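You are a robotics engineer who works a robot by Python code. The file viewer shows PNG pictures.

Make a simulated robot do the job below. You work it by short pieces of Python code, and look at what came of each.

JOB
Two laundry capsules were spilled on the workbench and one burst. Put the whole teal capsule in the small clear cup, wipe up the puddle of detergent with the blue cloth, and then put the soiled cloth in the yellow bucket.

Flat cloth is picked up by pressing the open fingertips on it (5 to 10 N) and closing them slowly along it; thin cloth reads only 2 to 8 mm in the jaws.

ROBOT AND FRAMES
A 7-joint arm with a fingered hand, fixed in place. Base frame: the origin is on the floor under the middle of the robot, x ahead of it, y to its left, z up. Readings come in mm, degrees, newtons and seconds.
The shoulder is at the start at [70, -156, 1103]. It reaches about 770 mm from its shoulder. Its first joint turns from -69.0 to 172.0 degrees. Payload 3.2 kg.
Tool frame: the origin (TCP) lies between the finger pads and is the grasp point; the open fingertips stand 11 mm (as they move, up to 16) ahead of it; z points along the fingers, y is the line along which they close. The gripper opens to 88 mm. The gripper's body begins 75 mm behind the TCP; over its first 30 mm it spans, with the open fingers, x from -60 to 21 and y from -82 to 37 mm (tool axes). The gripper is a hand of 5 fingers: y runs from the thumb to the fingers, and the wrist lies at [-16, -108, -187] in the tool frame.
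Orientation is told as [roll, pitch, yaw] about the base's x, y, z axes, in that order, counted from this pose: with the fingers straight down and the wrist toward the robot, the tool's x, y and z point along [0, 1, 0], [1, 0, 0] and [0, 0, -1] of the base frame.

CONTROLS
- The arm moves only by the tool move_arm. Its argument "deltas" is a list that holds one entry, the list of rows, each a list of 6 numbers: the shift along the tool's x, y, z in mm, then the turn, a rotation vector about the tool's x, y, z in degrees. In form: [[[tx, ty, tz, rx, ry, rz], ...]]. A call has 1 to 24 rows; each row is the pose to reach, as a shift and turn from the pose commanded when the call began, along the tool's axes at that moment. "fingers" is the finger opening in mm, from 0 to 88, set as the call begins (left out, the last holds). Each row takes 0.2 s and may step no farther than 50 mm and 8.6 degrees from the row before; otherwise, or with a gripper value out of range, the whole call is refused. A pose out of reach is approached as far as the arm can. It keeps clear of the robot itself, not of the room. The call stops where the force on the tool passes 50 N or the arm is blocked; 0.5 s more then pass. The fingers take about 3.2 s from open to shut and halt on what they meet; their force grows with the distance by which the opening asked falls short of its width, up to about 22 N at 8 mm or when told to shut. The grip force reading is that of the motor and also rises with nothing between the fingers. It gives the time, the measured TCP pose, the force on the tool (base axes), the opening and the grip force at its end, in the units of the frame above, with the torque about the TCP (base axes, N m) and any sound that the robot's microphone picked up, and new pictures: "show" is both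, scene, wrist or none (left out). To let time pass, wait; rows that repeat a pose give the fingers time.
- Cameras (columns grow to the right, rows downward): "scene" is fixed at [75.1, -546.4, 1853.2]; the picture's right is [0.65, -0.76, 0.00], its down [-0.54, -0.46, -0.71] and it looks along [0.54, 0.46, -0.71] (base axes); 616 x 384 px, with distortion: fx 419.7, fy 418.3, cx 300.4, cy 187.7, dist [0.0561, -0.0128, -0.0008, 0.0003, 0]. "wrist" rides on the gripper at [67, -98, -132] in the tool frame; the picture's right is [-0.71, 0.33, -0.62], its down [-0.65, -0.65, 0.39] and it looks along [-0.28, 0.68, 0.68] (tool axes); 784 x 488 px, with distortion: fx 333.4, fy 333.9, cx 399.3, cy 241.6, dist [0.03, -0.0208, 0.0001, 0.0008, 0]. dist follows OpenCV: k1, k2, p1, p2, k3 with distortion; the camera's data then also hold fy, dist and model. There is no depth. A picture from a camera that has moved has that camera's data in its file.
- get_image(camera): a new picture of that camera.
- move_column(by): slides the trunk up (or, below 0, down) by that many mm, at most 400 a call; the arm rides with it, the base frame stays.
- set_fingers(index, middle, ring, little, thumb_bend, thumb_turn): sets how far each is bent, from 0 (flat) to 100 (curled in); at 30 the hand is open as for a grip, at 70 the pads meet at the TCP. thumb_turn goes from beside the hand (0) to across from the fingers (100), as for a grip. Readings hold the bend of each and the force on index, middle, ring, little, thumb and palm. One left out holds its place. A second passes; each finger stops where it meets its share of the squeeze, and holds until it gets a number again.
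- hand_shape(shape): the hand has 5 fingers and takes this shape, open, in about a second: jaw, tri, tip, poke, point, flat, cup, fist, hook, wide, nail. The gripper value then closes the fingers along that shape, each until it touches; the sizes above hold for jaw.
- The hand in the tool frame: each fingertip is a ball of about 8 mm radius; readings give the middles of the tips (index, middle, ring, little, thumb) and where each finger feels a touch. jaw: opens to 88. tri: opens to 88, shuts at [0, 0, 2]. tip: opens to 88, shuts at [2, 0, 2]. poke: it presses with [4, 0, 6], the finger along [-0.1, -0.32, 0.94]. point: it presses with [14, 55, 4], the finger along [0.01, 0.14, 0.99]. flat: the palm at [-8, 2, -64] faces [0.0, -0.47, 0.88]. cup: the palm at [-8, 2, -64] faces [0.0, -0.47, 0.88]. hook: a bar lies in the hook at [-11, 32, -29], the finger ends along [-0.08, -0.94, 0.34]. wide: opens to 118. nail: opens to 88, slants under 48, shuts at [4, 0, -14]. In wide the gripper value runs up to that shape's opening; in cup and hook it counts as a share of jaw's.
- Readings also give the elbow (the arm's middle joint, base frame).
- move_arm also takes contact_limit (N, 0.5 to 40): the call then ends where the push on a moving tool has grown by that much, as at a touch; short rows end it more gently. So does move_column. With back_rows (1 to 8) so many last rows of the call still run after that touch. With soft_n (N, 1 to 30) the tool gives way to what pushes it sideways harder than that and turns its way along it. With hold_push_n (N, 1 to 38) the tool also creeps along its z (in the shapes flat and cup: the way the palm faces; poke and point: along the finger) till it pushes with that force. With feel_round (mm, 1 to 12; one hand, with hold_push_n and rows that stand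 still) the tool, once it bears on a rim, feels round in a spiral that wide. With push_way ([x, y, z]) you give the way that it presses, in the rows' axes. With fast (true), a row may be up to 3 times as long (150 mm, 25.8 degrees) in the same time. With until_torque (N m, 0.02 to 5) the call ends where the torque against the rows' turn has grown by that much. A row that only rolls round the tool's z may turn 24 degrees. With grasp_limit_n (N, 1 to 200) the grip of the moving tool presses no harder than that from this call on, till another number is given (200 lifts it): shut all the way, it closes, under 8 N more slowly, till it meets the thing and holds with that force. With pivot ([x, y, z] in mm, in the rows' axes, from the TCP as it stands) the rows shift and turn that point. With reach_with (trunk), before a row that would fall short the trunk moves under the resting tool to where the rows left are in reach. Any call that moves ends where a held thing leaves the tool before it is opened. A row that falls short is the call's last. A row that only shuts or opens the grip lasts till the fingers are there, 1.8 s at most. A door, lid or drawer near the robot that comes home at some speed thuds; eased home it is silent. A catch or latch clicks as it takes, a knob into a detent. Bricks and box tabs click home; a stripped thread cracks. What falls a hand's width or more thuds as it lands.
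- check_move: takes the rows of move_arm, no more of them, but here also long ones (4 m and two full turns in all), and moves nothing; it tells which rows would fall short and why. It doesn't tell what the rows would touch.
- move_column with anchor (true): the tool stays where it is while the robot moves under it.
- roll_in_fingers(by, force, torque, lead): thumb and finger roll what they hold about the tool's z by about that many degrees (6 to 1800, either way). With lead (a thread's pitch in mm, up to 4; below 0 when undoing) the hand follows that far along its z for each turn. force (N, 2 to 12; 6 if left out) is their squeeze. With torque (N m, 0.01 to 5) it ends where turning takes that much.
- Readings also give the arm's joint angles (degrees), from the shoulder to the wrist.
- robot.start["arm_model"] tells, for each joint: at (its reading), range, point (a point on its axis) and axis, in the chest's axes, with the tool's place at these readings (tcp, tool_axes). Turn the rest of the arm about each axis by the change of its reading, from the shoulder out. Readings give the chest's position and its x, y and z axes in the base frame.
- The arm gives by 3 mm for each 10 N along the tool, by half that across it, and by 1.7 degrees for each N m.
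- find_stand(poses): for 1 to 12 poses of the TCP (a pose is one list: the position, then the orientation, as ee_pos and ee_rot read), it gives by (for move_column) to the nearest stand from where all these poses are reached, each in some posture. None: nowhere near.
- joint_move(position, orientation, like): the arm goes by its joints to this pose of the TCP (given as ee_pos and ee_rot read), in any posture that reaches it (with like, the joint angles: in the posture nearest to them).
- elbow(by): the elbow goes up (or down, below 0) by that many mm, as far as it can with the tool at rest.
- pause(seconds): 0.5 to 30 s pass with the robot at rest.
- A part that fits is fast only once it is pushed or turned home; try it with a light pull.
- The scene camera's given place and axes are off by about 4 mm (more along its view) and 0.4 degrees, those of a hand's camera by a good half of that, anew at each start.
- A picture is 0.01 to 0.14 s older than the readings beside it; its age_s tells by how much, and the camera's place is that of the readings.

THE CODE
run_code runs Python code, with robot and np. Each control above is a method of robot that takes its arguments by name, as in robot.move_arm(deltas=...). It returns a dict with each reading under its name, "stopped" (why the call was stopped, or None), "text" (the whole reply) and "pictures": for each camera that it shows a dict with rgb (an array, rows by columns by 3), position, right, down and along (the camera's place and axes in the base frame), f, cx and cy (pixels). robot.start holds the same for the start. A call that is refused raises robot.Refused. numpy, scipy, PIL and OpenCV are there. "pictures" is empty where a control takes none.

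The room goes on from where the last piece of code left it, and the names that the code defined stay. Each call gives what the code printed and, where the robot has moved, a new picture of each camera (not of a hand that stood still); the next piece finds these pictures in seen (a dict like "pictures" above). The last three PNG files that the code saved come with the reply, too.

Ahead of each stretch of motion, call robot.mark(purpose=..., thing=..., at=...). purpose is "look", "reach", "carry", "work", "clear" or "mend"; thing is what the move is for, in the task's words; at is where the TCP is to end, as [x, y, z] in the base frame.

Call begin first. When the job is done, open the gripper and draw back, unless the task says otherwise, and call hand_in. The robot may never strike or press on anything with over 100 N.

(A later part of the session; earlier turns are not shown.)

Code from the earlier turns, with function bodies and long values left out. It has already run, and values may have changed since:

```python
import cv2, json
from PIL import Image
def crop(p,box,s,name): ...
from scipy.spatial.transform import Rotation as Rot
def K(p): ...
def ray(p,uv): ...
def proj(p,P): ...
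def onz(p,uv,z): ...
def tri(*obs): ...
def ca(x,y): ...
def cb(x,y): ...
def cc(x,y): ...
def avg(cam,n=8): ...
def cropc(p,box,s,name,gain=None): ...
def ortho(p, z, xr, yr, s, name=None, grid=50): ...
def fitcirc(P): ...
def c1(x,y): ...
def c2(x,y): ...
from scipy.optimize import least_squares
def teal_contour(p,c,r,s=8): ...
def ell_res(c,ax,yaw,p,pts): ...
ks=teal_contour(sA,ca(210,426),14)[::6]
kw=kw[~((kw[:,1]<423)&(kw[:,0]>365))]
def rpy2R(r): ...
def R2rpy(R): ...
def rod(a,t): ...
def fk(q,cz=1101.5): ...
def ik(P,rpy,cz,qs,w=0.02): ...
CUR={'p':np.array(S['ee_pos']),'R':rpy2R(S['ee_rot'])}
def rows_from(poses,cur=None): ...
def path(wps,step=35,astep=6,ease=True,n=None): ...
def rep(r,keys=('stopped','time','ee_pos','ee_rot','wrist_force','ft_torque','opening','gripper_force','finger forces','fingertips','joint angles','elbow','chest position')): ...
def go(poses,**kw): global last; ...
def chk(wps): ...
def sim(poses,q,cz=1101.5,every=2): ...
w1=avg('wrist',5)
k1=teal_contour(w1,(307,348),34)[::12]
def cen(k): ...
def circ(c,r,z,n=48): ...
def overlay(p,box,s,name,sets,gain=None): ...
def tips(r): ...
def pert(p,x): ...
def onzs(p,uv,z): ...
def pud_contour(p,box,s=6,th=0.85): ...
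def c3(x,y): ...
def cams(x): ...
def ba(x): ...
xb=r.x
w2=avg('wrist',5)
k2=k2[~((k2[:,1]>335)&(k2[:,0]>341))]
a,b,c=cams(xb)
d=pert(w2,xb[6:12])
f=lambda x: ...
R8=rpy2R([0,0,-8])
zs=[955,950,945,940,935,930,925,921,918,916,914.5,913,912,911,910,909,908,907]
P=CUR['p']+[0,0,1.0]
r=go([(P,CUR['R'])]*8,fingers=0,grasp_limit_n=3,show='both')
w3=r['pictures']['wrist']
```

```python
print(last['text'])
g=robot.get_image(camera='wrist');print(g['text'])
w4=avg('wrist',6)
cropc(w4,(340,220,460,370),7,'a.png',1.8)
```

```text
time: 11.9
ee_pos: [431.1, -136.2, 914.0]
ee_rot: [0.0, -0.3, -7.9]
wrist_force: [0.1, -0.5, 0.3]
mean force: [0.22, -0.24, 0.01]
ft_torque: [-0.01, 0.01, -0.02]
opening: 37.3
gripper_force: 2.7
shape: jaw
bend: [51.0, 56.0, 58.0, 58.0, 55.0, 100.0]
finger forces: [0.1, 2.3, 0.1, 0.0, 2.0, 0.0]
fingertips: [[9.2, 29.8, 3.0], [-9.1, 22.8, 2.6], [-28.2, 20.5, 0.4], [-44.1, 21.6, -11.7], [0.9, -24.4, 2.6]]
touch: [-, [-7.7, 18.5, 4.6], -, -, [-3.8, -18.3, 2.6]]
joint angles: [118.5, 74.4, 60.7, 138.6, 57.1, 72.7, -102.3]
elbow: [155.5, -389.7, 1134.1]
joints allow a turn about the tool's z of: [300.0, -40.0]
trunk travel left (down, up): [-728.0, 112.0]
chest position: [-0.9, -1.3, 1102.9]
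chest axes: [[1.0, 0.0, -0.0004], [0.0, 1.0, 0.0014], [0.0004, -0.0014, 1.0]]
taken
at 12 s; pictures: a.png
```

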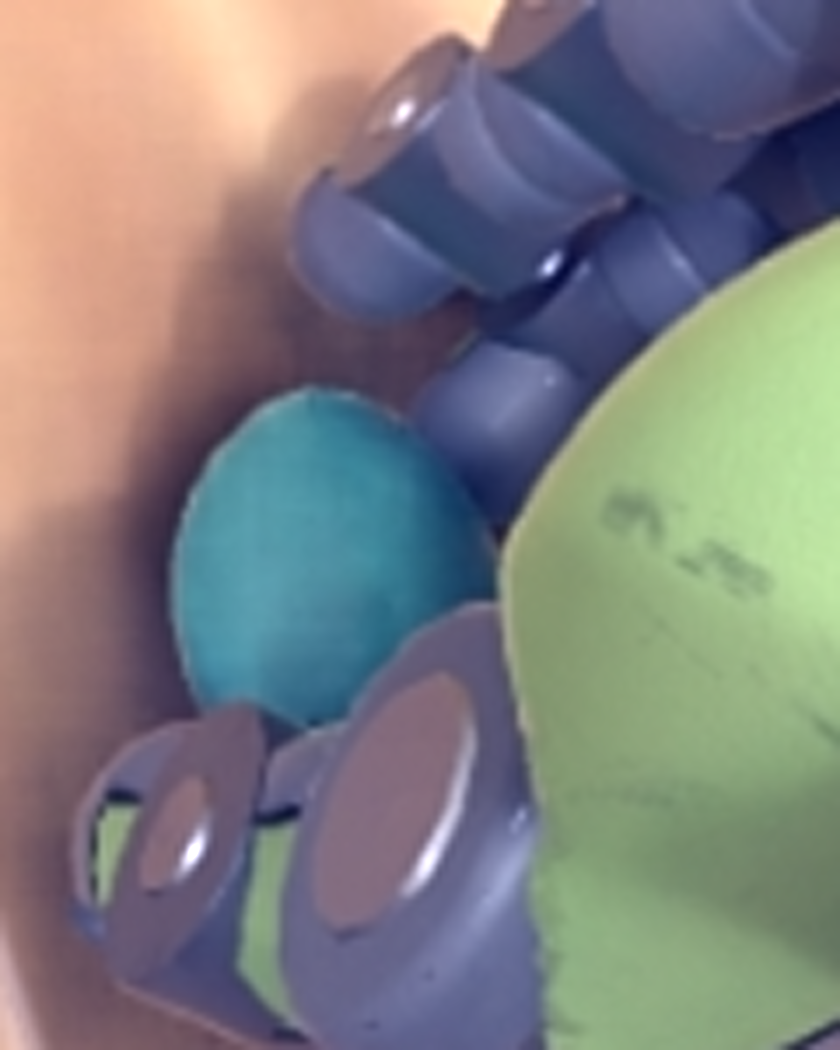

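```python
robot.mark(purpose='carry',thing='whole teal capsule',at=[378,-189,986])
CUR['p']=np.array(last['ee_pos']);CUR['R']=rpy2R(last['ee_rot'])
P=CUR['p'].copy()
r=go([(P+[0,0,dz],CUR['R']) for dz in (3,8,14,20)],fingers=0,grasp_limit_n=3,show='both');rep(r)
w3=r['pictures']['wrist']
overlay(w3,(280,200,560,488),4,'a.png',[(tips(last),(255,0,0)),([r['ee_pos']+np.array([0,0,-4])],(255,255,255))])
```

```text
stopped stopped in row 4: the held thing left the tool; the commanded pose is now the measured one
time 13.0
ee_pos [431.1, -136.1, 933.8]
ee_rot [0.1, -0.4, -7.9]
wrist_force [0.2, 0.1, 0.5]
ft_torque [-0.01, 0.02, -0.02]
opening 29.1
gripper_force 0.1
finger forces [0.1, 0.0, 0.0, 0.0, 0.0, 0.0]
fingertips [[8.7, 31.9, 3.3], [-10.5, 17.9, 4.9], [-27.4, 18.2, 0.2], [-43.7, 19.5, -12.1], [0.1, -20.9, 3.2]]
joint angles [121.1, 74.7, 62.6, 138.6, 61.2, 74.6, -104.1]
elbow [150.3, -389.0, 1138.1]
chest position [-1.0, -1.3, 1102.9]
* joints allow a turn about the tool's z of [300.0, -40.0]
* stopped in row 4 the held thing left the tool; the commanded pose is now the measured one
at 13 s; pictures: scene, wrist, a.png
```

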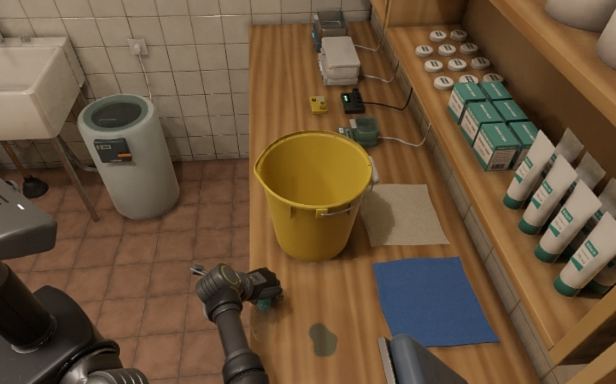

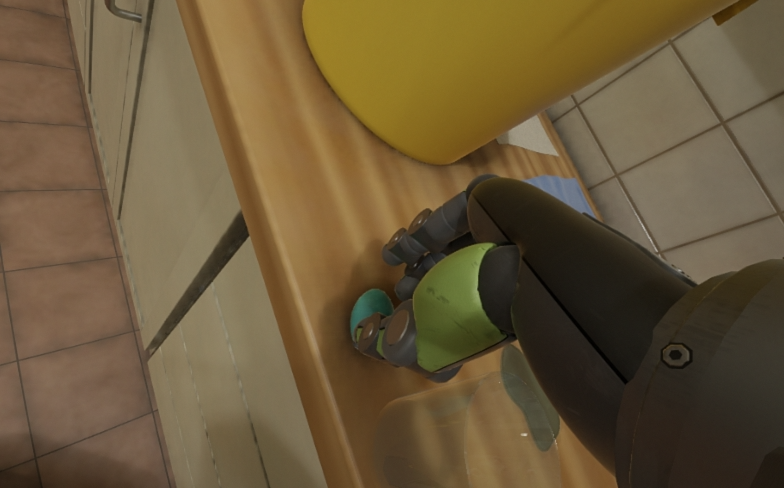

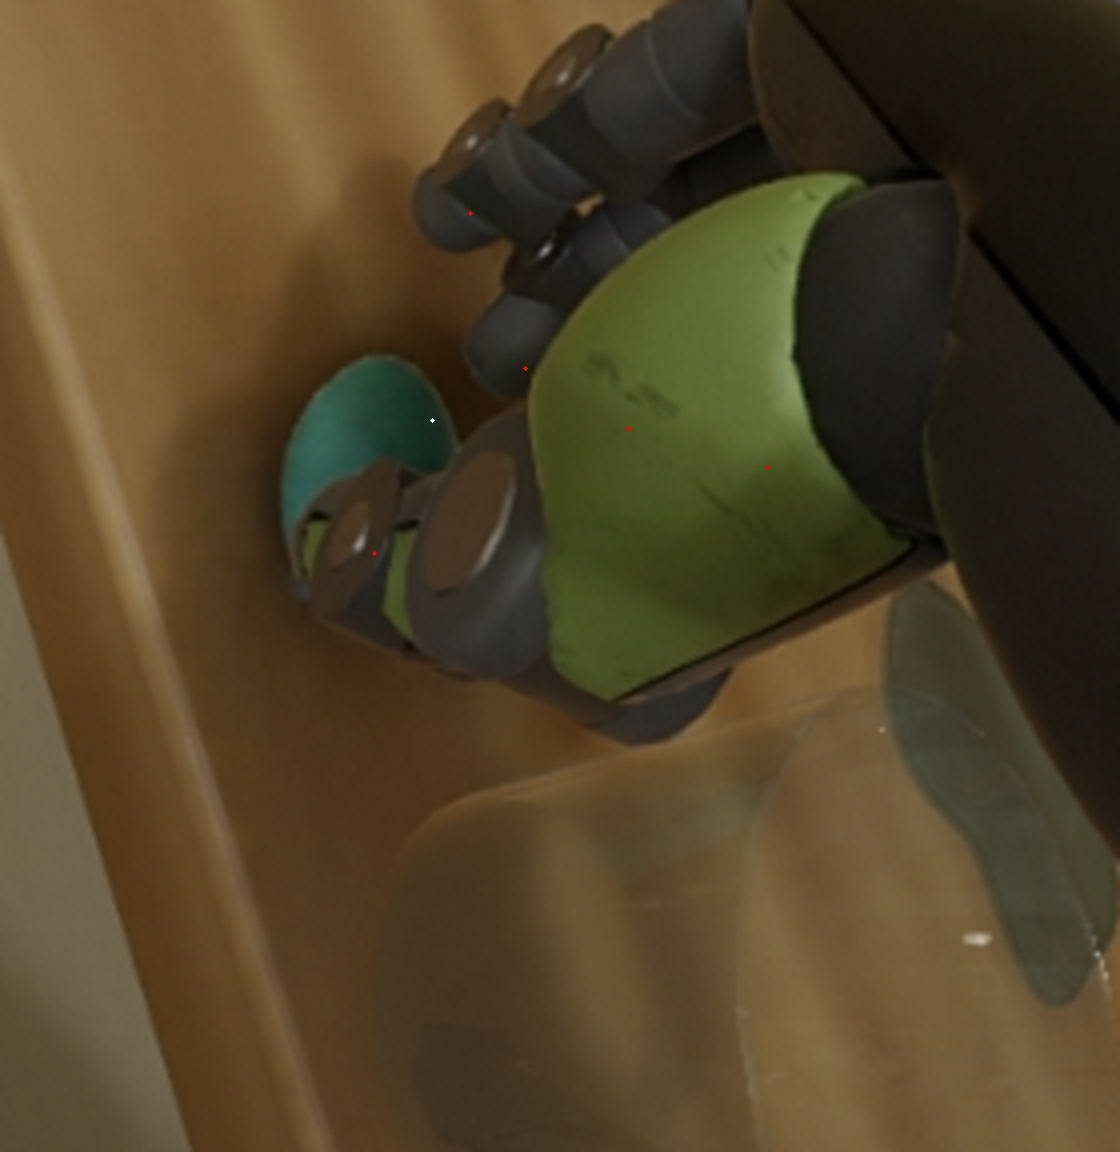

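```python
w5=avg('wrist',6);s5=avg('scene',6)
cropc(w5,(330,220,450,380),7,'a.png',1.5)
cropc(s5,(235,270,305,350),10,'b.png',1.5)
```

```text
at 14 s; pictures: a.png, b.png
```

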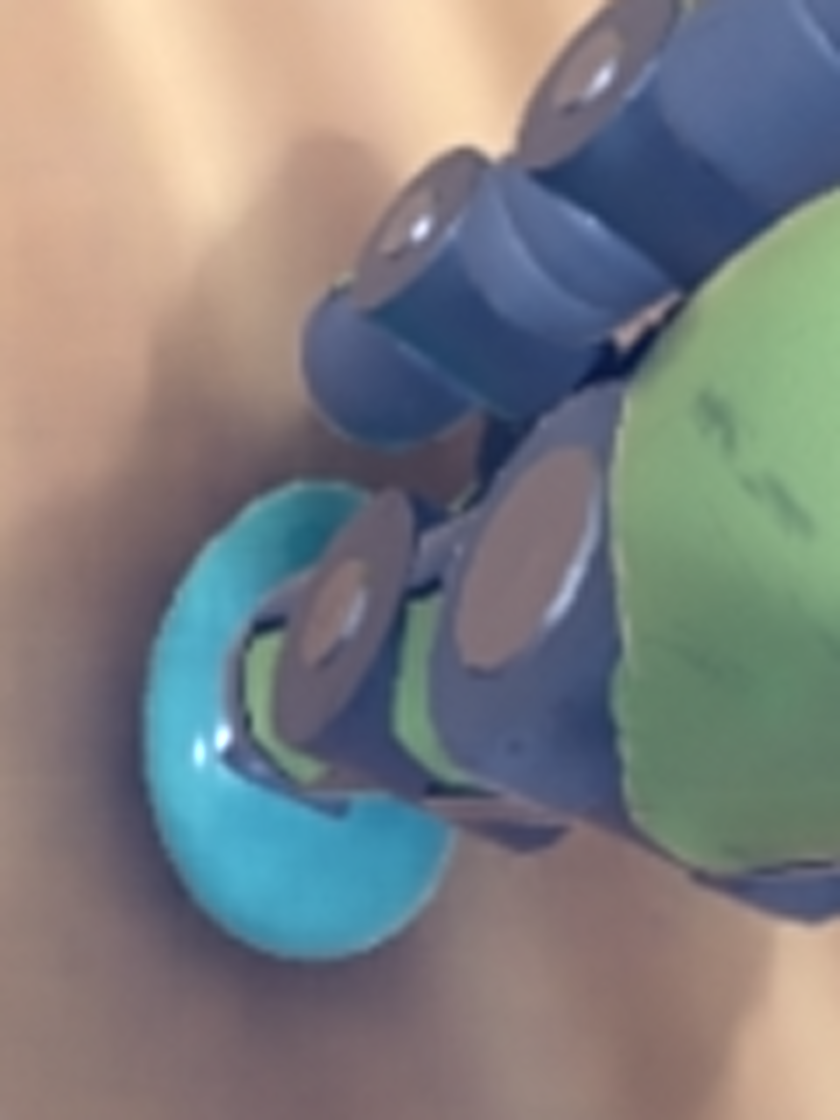

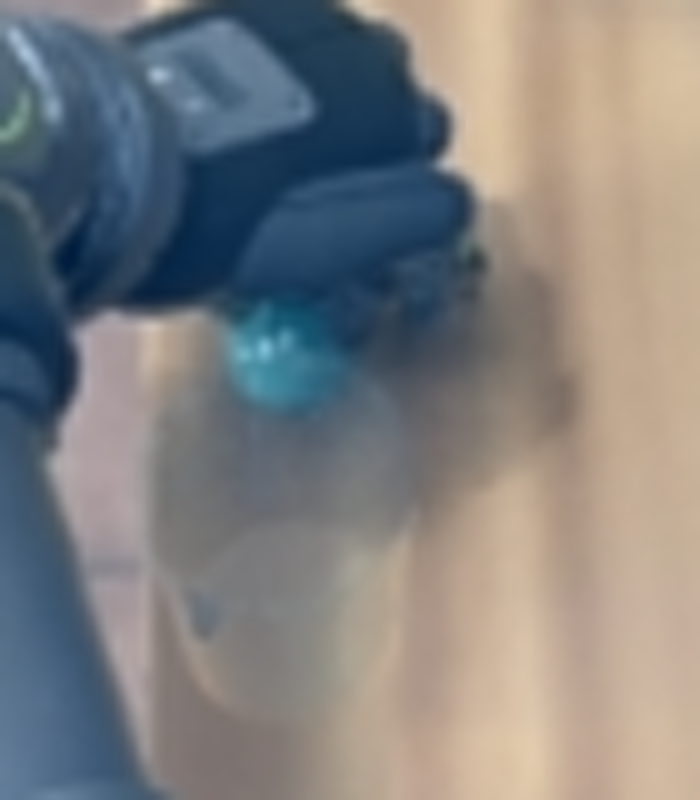

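```python
robot.mark(purpose='mend',thing='whole teal capsule',at=[425,-139,911])
P=CUR['p'].copy()
r=go([(P+np.array([-3,0,2])*t,CUR['R']) for t in (.2,.4,.6,.8,1,1,1)],fingers=54,show='both');rep(r)
w6=avg('wrist',6);s6=avg('scene',6)
cropc(w6,(330,220,450,380),7,'a.png',1.5)
ortho(pert(w6,xb[6:12]),908,(370,480),(-200,-90),8,'b.png',grid=10)
ortho(pert(w1,xb[6:12]),908,(370,480),(-200,-90),8,'c.png',grid=10)
```

```text
stopped None
time 16.2
ee_pos [428.6, -135.4, 935.3]
ee_rot [0.1, -0.3, -7.9]
wrist_force [0.5, -0.9, 0.2]
ft_torque [0.02, 0.0, 0.0]
opening 52.8
gripper_force 0.0
finger forces [0.0, 0.1, 0.0, 0.0, 0.0, 0.0]
fingertips [[8.0, 33.4, 2.1], [-10.5, 35.2, 3.8], [-28.8, 34.6, -0.4], [-44.1, 34.7, -15.1], [0.1, -36.0, 2.2]]
joint angles [121.5, 75.1, 62.7, 139.2, 61.5, 75.1, -104.1]
elbow [152.3, -390.1, 1135.5]
chest position [-0.9, -1.2, 1102.9]
* mean force [-0.29, 0.24, -0.19]
* joints allow a turn about the tool's z of [300.0, -40.0]
at 16 s; pictures: scene, wrist, a.png, b.png, c.png
```

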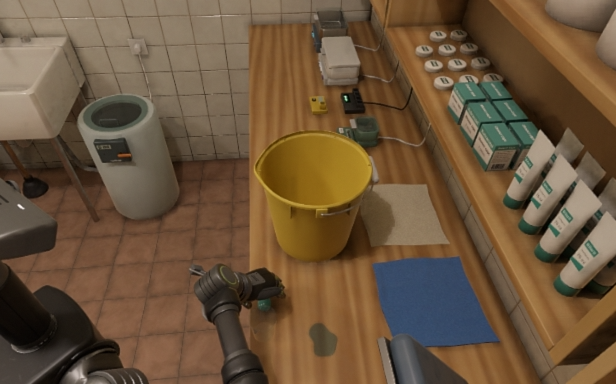

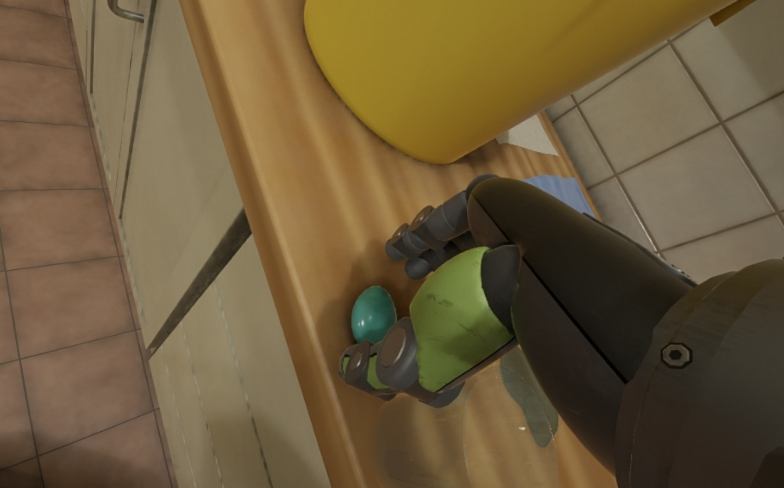

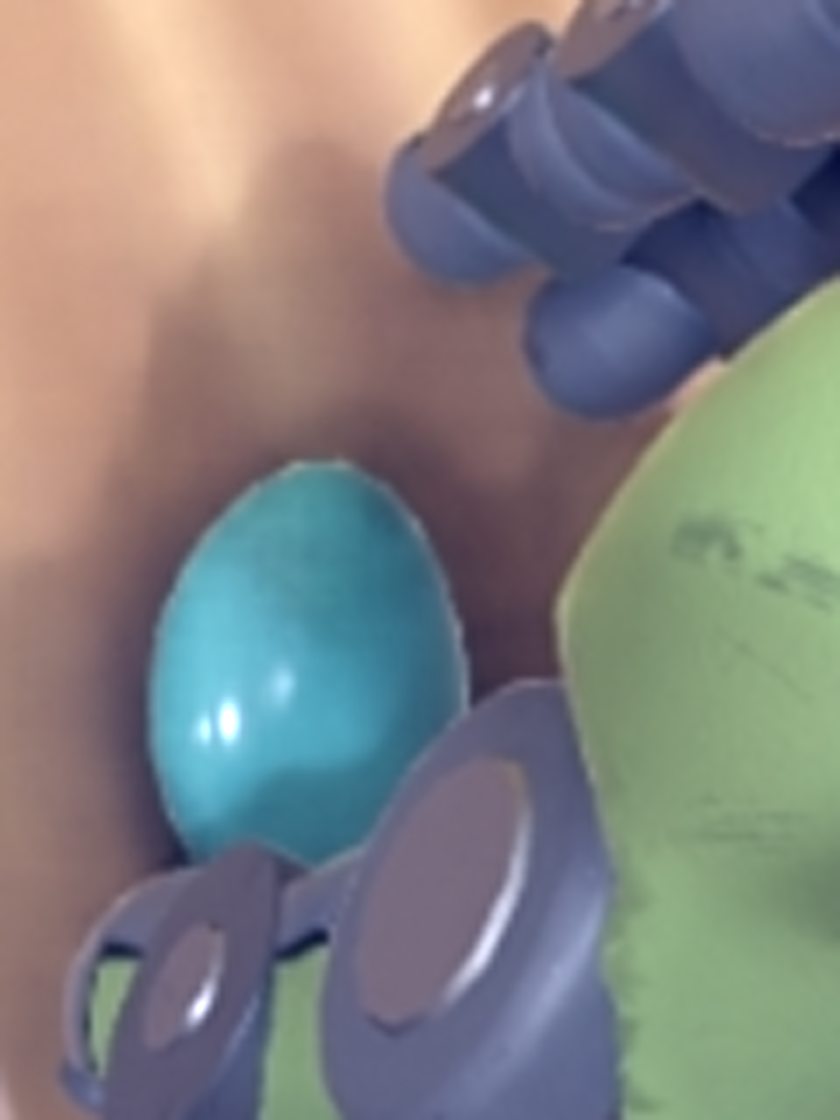

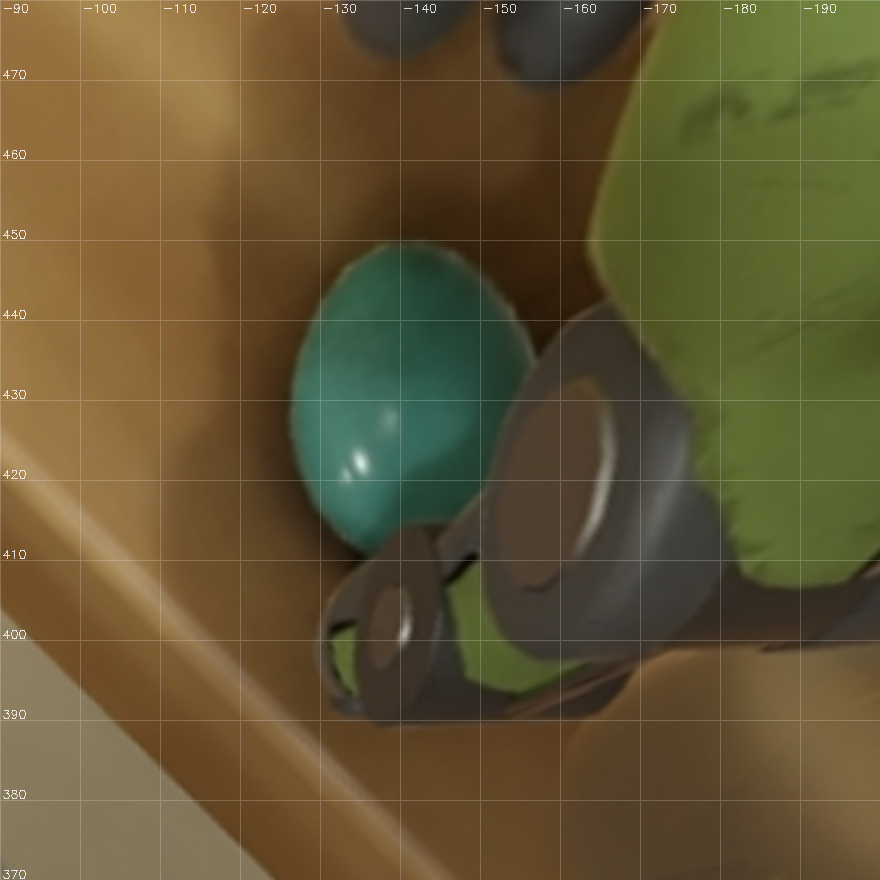

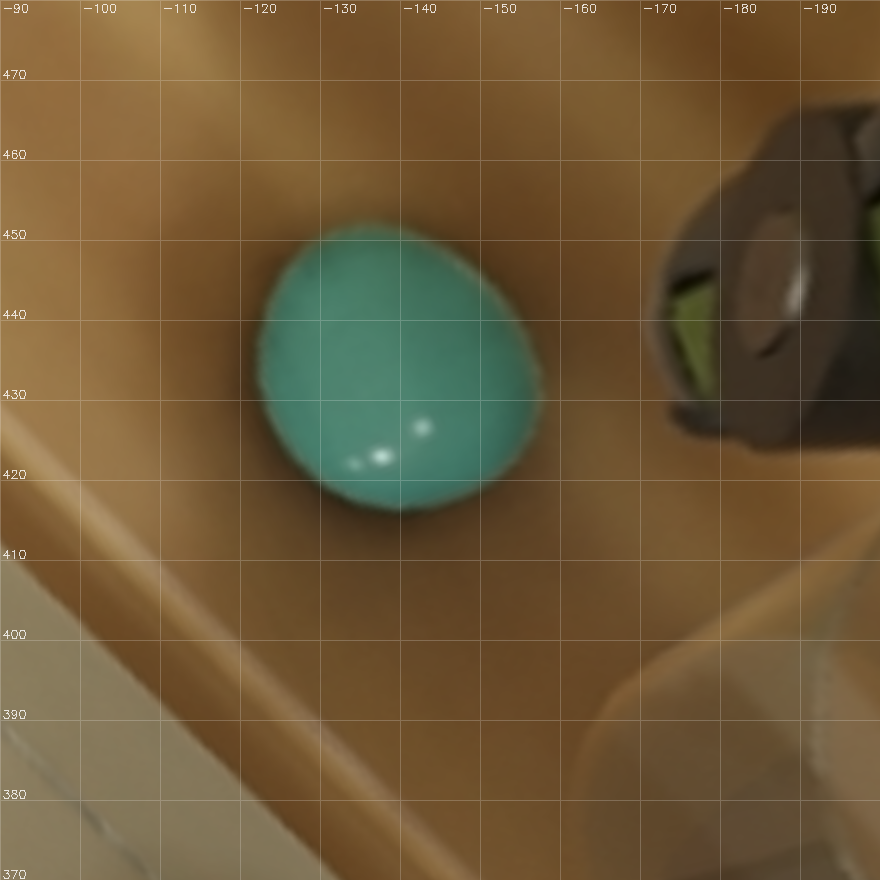

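```python
def ell_res3(c,ax,Rm,p,pts):
    M=np.diag(1/np.array(ax))@Rm.T
    n=cv2.undistortPoints(np.array(pts,float)[:,None,:],K(p),np.array(p['dist'],float))[:,0]
    d=(n[:,:1]*p['right']+n[:,1:]*p['down']+p['along'])@M.T;d/=np.linalg.norm(d,axis=1)[:,None]
    o=M@(p['position']-c);return (np.linalg.norm(np.cross(o,d),axis=1)-1)*14
def c7(x,y): return (330+(x+.5)/7-.5,220+(y+.5)/7-.5)
k4=np.array([c7(*q) for q in [(197,710),(178,640),(172,575),(185,500),(220,445),(270,402),(320,386),(375,398),(420,435),(465,495),(495,550)]])
k5=np.array([c7(*q) for q in [(365,492),(315,480),(260,497),(200,548),(160,620),(144,720),(152,810),(185,885),(240,940),(310,960),(380,940),(430,890),(452,835)]])
k6=np.array([c7(*q) for q in [(190,862),(160,795),(149,715),(157,630),(190,555),(245,490),(315,461),(375,480),(425,540),(457,620),(469,700)]])
a,b,c=cams(xb);d=pert(w2,xb[6:12]);e4=pert(w4,xb[6:12]);e5=pert(w5,xb[6:12]);e6=pert(w6,xb[6:12])
def sil(p,k,c):
    # silhouette size in the plane normal to the view ray
    o=p['position'];v=c-o;L=np.linalg.norm(v);v/=L;h=np.cross(v,[0,0,1]);h/=np.linalg.norm(h);u=np.cross(h,v)
    Q=[]
    for q in k:
        _,dd=ray(p,q);X=dd*L/(dd@v)-v*L;Q.append([X@h,X@u])
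    Q=np.array(Q);e=cv2.fitEllipse(Q.astype(np.float32));print('az',round(np.degrees(np.arctan2(v[1],v[0]))),'el',round(np.degrees(np.arcsin(-v[2]))),np.round(e[0],1),np.round(e[1],1),round(e[2]));return Q
im=np.full((500,1500,3),255,np.uint8)
for i,(p,k,cc_) in enumerate([(a,ks,[432,-137,910]),(b,kw,[432,-137,910]),(c,k1,[432,-137,910]),(d,k2,[432,-137,910]),(e4,k4,[432,-137,910]),(e5,k5,[428,-141,910]),(e6,k6,[428,-141,910])]):
    Q=sil(p,k,np.array(cc_,float))
    for x,y in Q: cv2.circle(im,(int(150+(i%4)*300+x*6),int(125+(i//4)*250-y*6)),2,(0,0,0),-1)
Image.fromarray(im).save('a.png')
cropc(s6,(250,285,280,320),24,'b.png',1.5)
cropc(w2,(315,285,390,365),10,'c.png',1.5)
```

```text
az 49 el 60 [-0.7  1. ] [29.2 31.7] 127
az -65 el 56 [-0.8 -0.4] [28.5 37.8] 103
az -46 el 64 [-0.1  0.7] [29.2 36.7] 89
az -43 el 56 [0.8 0.5] [27.2 36. ] 86
az -43 el 49 [-1.2 -6.4] [24.9 34.7] 80
az -45 el 52 [-0.4 -0.1] [27.1 37.7] 69
az -44 el 52 [ 0.4 -1. ] [26.2 38.1] 67
at 16 s; pictures: a.png, b.png, c.png
```

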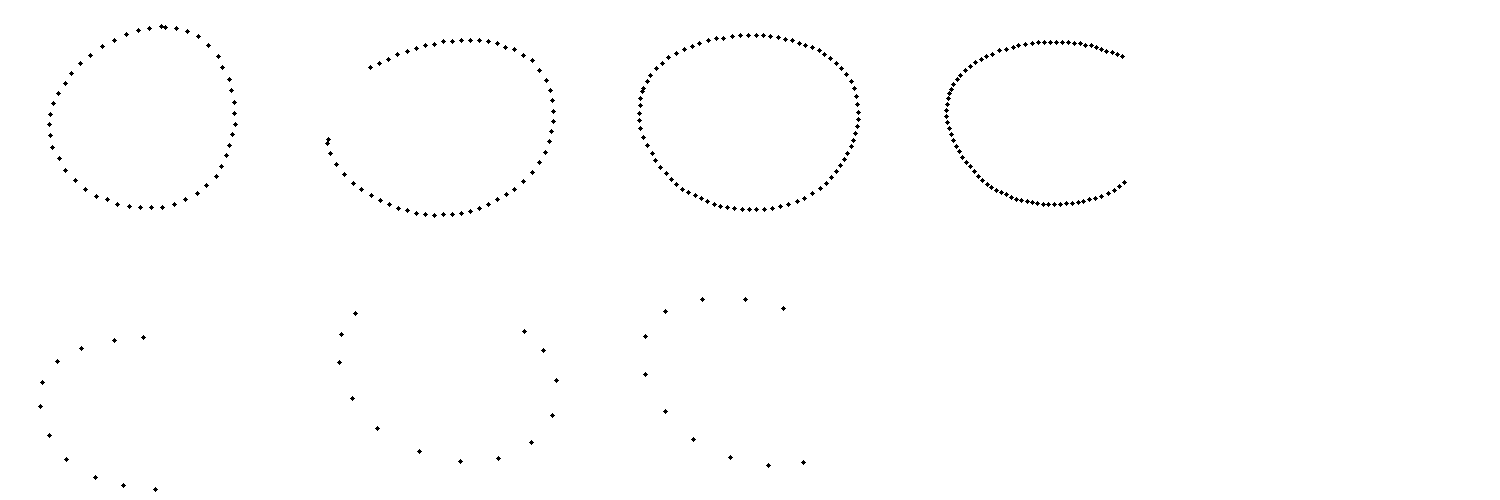

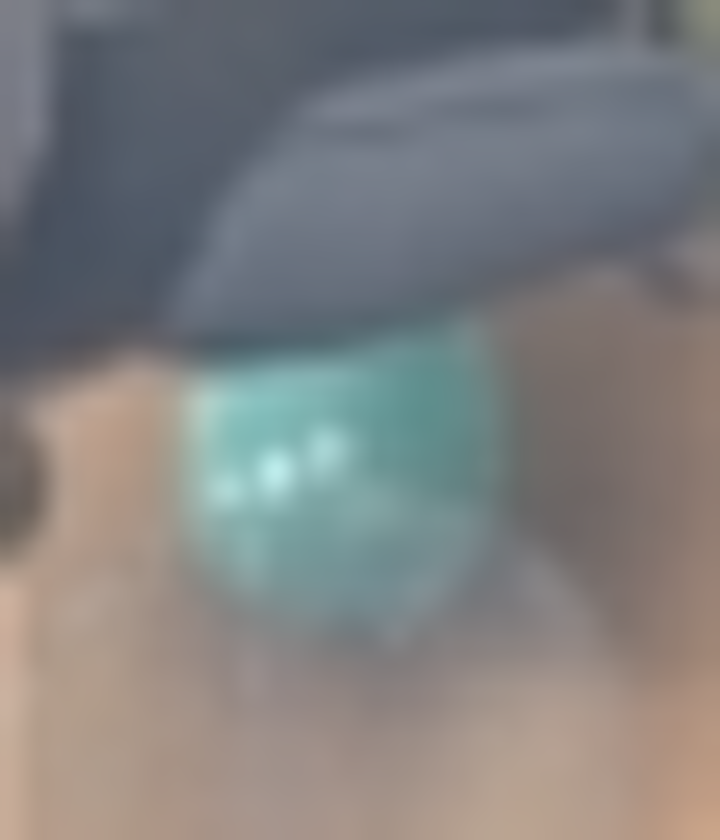

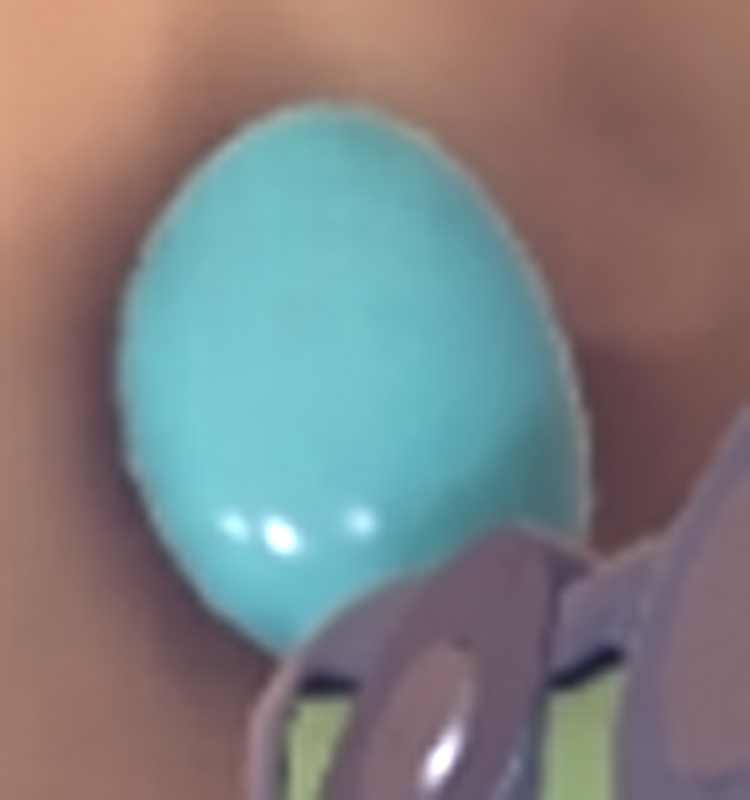

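```python
print(proj(w6,tips(last))[:2],c7(479,191),c7(616,327))
for cam5,cam6 in((w5,w6),(e5,e6)):
  for zc,cz in((908,9),(910,10.5)):
    def f(x):
        Rm=Rot.from_euler('z',x[4],degrees=True).as_matrix();c_=np.r_[x[:2],zc]
        return np.r_[ell_res3(c_+[x[5],x[6],0],[x[2],x[3],cz],Rm,cam5,k5),ell_res3(c_,[x[2],x[3],cz],Rm,cam6,k6)]
    r=least_squares(f,[428,-141,19,15,10,0,0]);print(zc,r.x,round(np.std(r.fun),2))
```

```text
[[400.6 249.3]
 [421.1 267.8]] (398.0, 246.85714285714286) (417.57142857142856, 266.2857142857143)
908 [ 429.3 -143.    20.1   15.    11.6    1.2   -0. ] 0.19
910 [ 428.  -141.8   19.6   14.3   14.3    1.2   -0. ] 0.19
908 [ 428.5 -141.8   19.9   14.9   11.7    1.2   -0. ] 0.19
910 [ 427.3 -140.6   19.5   14.2   14.5    1.2   -0. ] 0.19
at 16 s; pictures: none, as the robot has not moved
```

```python
robot.mark(purpose='mend',thing='whole teal capsule',at=[428,-143,911])
P0=CUR['p'].copy();T=np.array([427.2,-143.5])
zs=[934,931,927,922.5,918.5,915.5,913.5,912,911,910,909,908]
r=go([(np.r_[P0[:2]+(T-P0[:2])*min(1,(i+1)/2.5),z],CUR['R']) for i,z in enumerate(zs)],contact_limit=2.5,show='both');rep(r)
w3=r['pictures']['wrist']
overlay(w3,(280,200,560,488),4,'a.png',[(tips(last),(255,0,0)),([r['ee_pos']+np.array([0,0,-2])],(255,255,255)),(circ((377,-188),31,971),(255,0,0))])
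```

```text
stopped stopped in row 11: the force on the tool changed by as much as was asked; the commanded pose now lies on the row's line, as far along as the tool got
time 18.9
ee_pos [427.5, -143.5, 912.7]
ee_rot [0.0, -0.4, -7.8]
wrist_force [0.0, 0.2, 0.8]
ft_torque [-0.05, -0.05, 0.05]
opening 53.3
gripper_force 0.2
finger forces [0.0, 1.5, 0.1, 0.1, 0.1, 0.0]
fingertips [[8.0, 33.4, 2.1], [-10.5, 35.2, 3.8], [-28.8, 34.6, -0.4], [-44.1, 34.7, -15.1], [0.1, -36.0, 2.2]]
joint angles [119.2, 77.2, 59.6, 139.9, 56.2, 72.6, -103.7]
elbow [143.6, -391.1, 1130.3]
chest position [-1.1, -1.2, 1102.9]
* touch [None, [-13.3, 35.8, 11.1], None, None, None]
* joints allow a turn about the tool's z of [300.0, -40.0]
* stopped in row 11 the force on the tool changed by as much as was asked; the commanded pose now lies on the row's line, as far along as the tool got
at 19 s; pictures: scene, wrist, a.png
```

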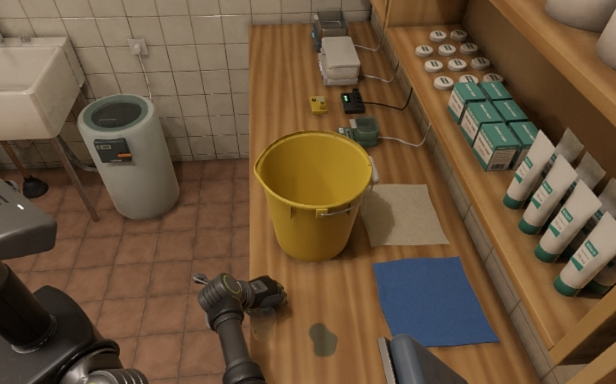

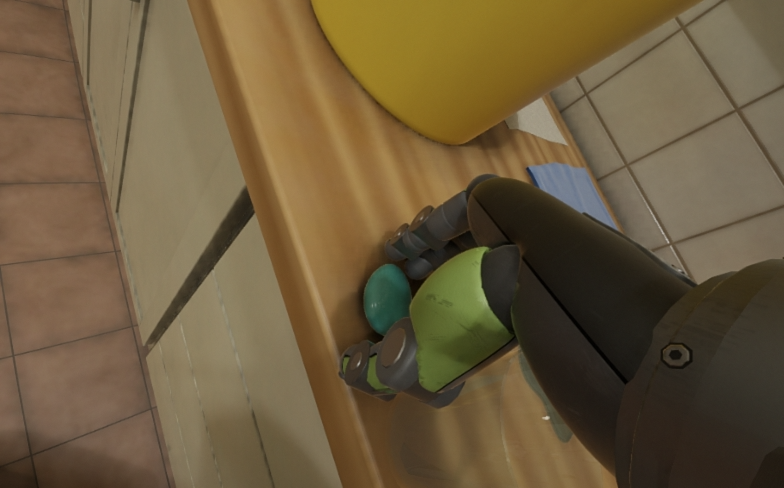

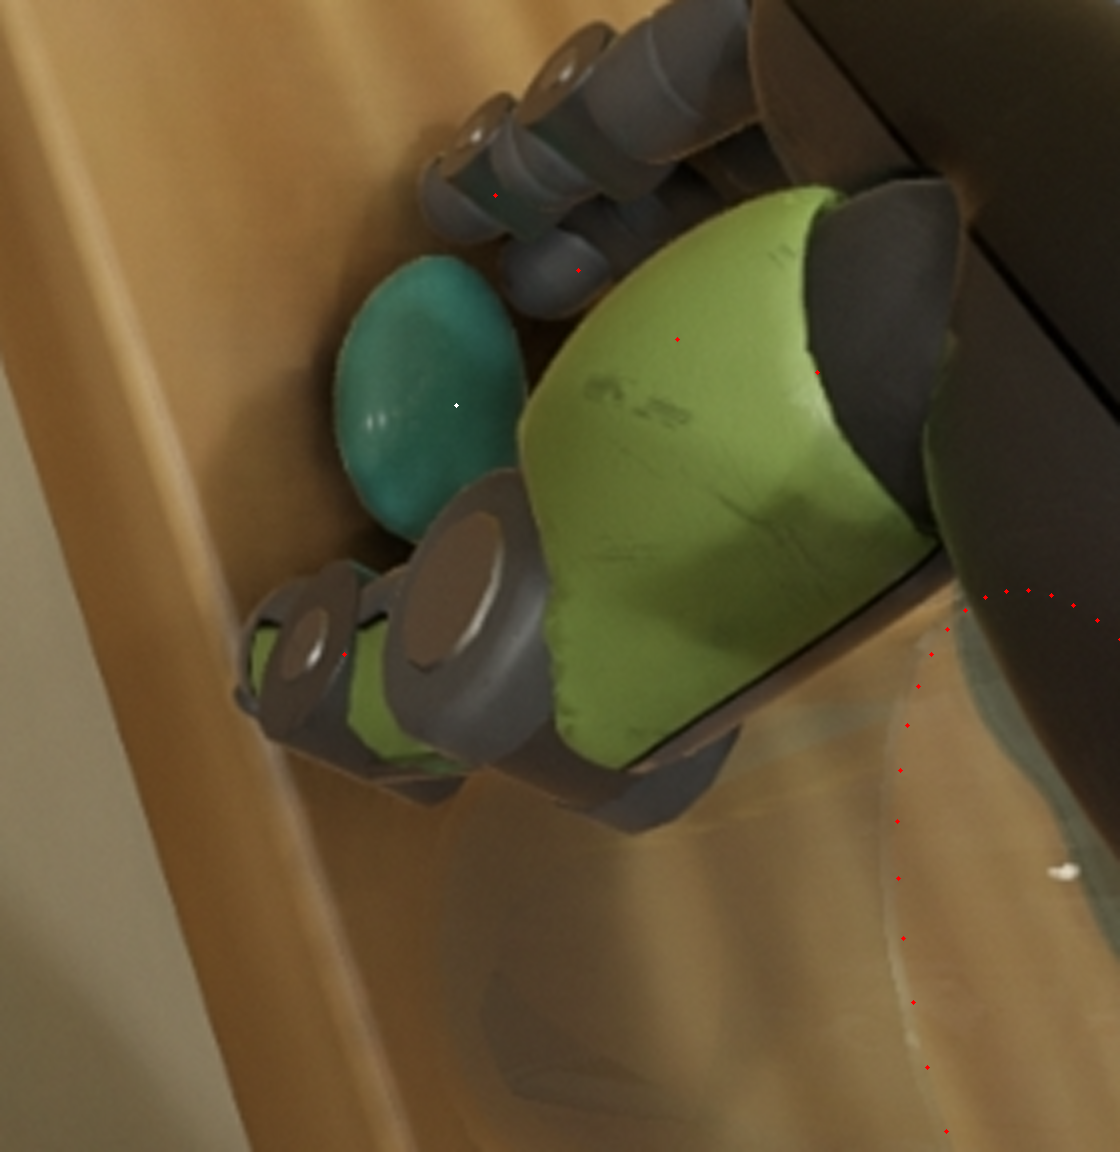

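```python
r=go([(CUR['p'],CUR['R'])]*8,fingers=0,grasp_limit_n=4,hold_push_n=3,show='both');rep(r);print(r['bend'])
w3=r['pictures']['wrist']
overlay(w3,(280,200,560,488),4,'a.png',[(tips(last),(255,0,0)),([r['ee_pos']+np.array([0,0,-2])],(255,255,255))])
```

```text
stopped None
time 22.1
ee_pos [427.7, -143.8, 913.0]
ee_rot [0.0, -0.4, -7.9]
wrist_force [-0.3, -0.6, 3.5]
ft_torque [0.06, 0.05, -0.01]
opening 28.7
gripper_force 4.2
finger forces [1.6, 2.9, 0.0, 0.1, 5.5, 0.0]
fingertips [[8.8, 21.7, 2.5], [-9.4, 21.1, 4.1], [-27.7, 16.3, 0.7], [-44.2, 15.3, -11.0], [-0.3, -24.9, 1.8]]
joint angles [119.3, 77.2, 59.6, 139.8, 56.4, 72.5, -103.9]
elbow [143.6, -391.1, 1130.3]
chest position [-1.3, -1.2, 1102.9]
* mean force [-0.69, 0.34, 2.74]
* touch [[5.3, 16.5, 0.8], [-7.6, 15.8, 4.0], None, None, [-1.3, -20.9, 7.0]]
* joints allow a turn about the tool's z of [300.0, -40.0]
[56.0, 58.0, 63.0, 63.0, 55.0, 100.0]
at 22 s; pictures: scene, wrist, a.png
```

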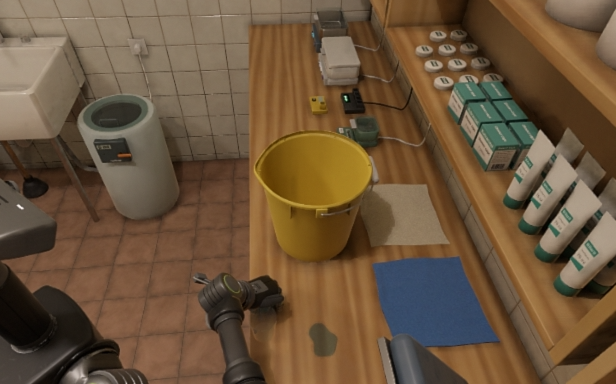

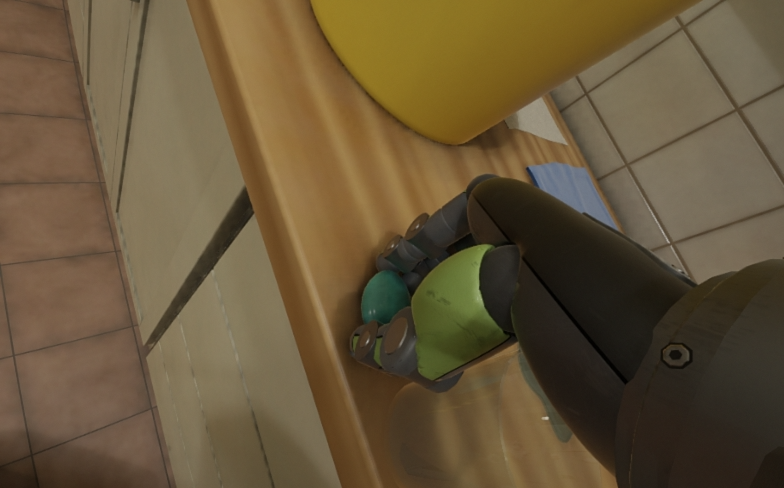

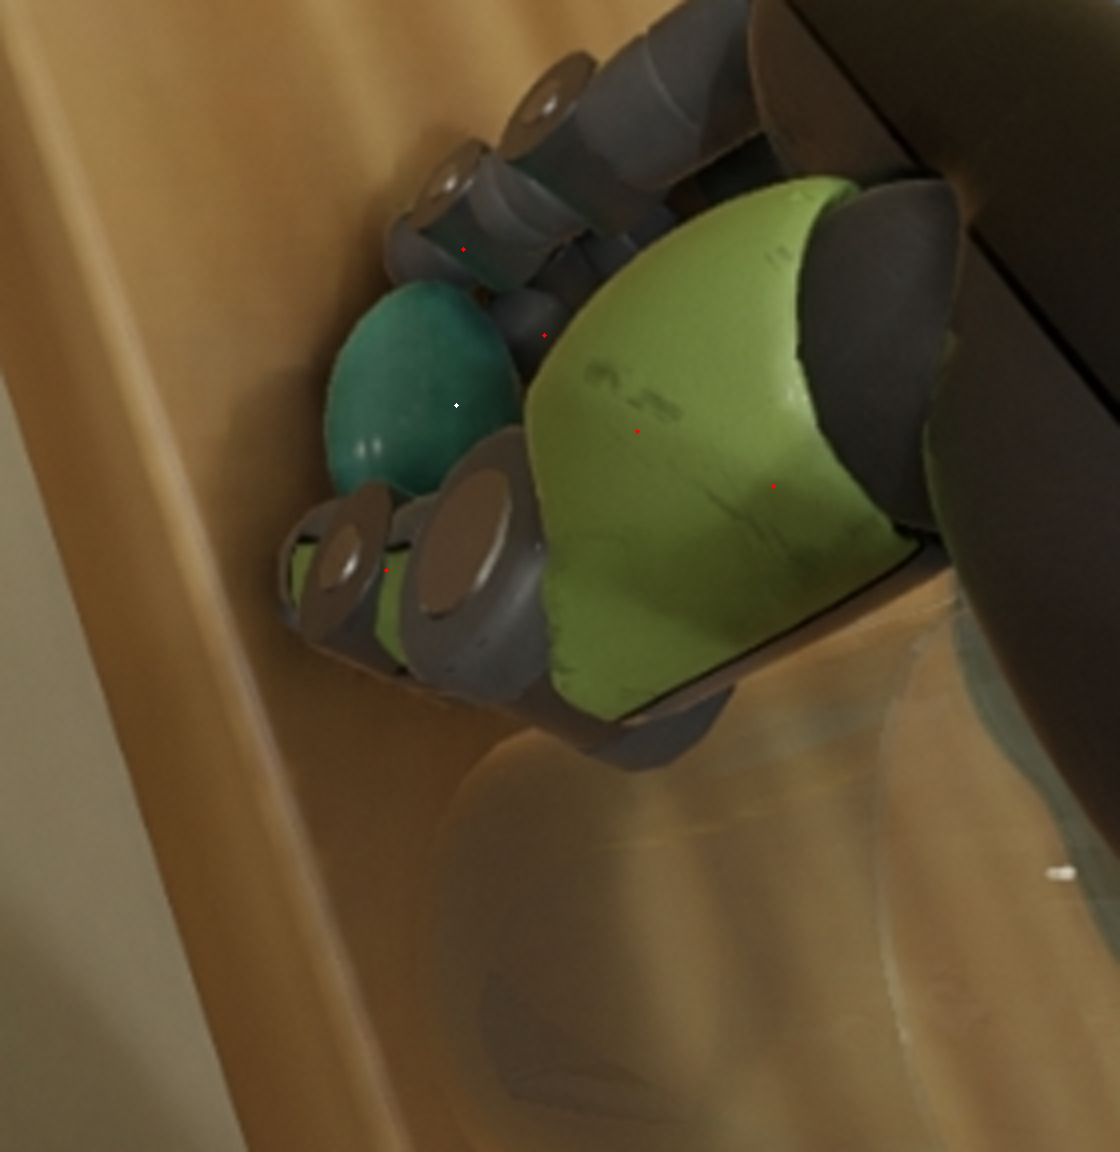

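```python
robot.mark(purpose='carry',thing='whole teal capsule',at=[378,-189,987])
P=CUR['p'].copy()
r=go([(P+[0,0.05*dz,dz],CUR['R']) for dz in (2,5,10,17,25)],show='both');rep(r)
w3=r['pictures']['wrist']
overlay(w3,(280,200,560,488),4,'a.png',[(tips(last),(255,0,0)),([r['ee_pos']+np.array([0,0,-2])],(255,255,255))])
```

```text
stopped stopped in row 5: the held thing left the tool; the commanded pose is now the measured one
time 23.5
ee_pos [426.6, -143.1, 935.6]
ee_rot [0.1, -0.3, -7.9]
wrist_force [0.2, 0.1, 0.8]
ft_torque [-0.02, -0.02, 0.0]
opening 19.8
gripper_force 0.1
finger forces [0.0, 0.0, 0.0, 0.0, 0.1, 0.1]
fingertips [[8.0, 17.1, 1.9], [-9.9, 14.6, 3.3], [-28.9, 11.0, 1.4], [-43.6, 11.7, -11.9], [0.2, -15.8, 1.4]]
joint angles [122.5, 77.3, 62.0, 139.7, 61.6, 75.0, -105.9]
elbow [144.6, -390.8, 1135.2]
chest position [-0.9, -1.2, 1102.9]
* joints allow a turn about the tool's z of [300.0, -40.0]
* stopped in row 5 the held thing left the tool; the commanded pose is now the measured one
at 24 s; pictures: scene, wrist, a.png
```

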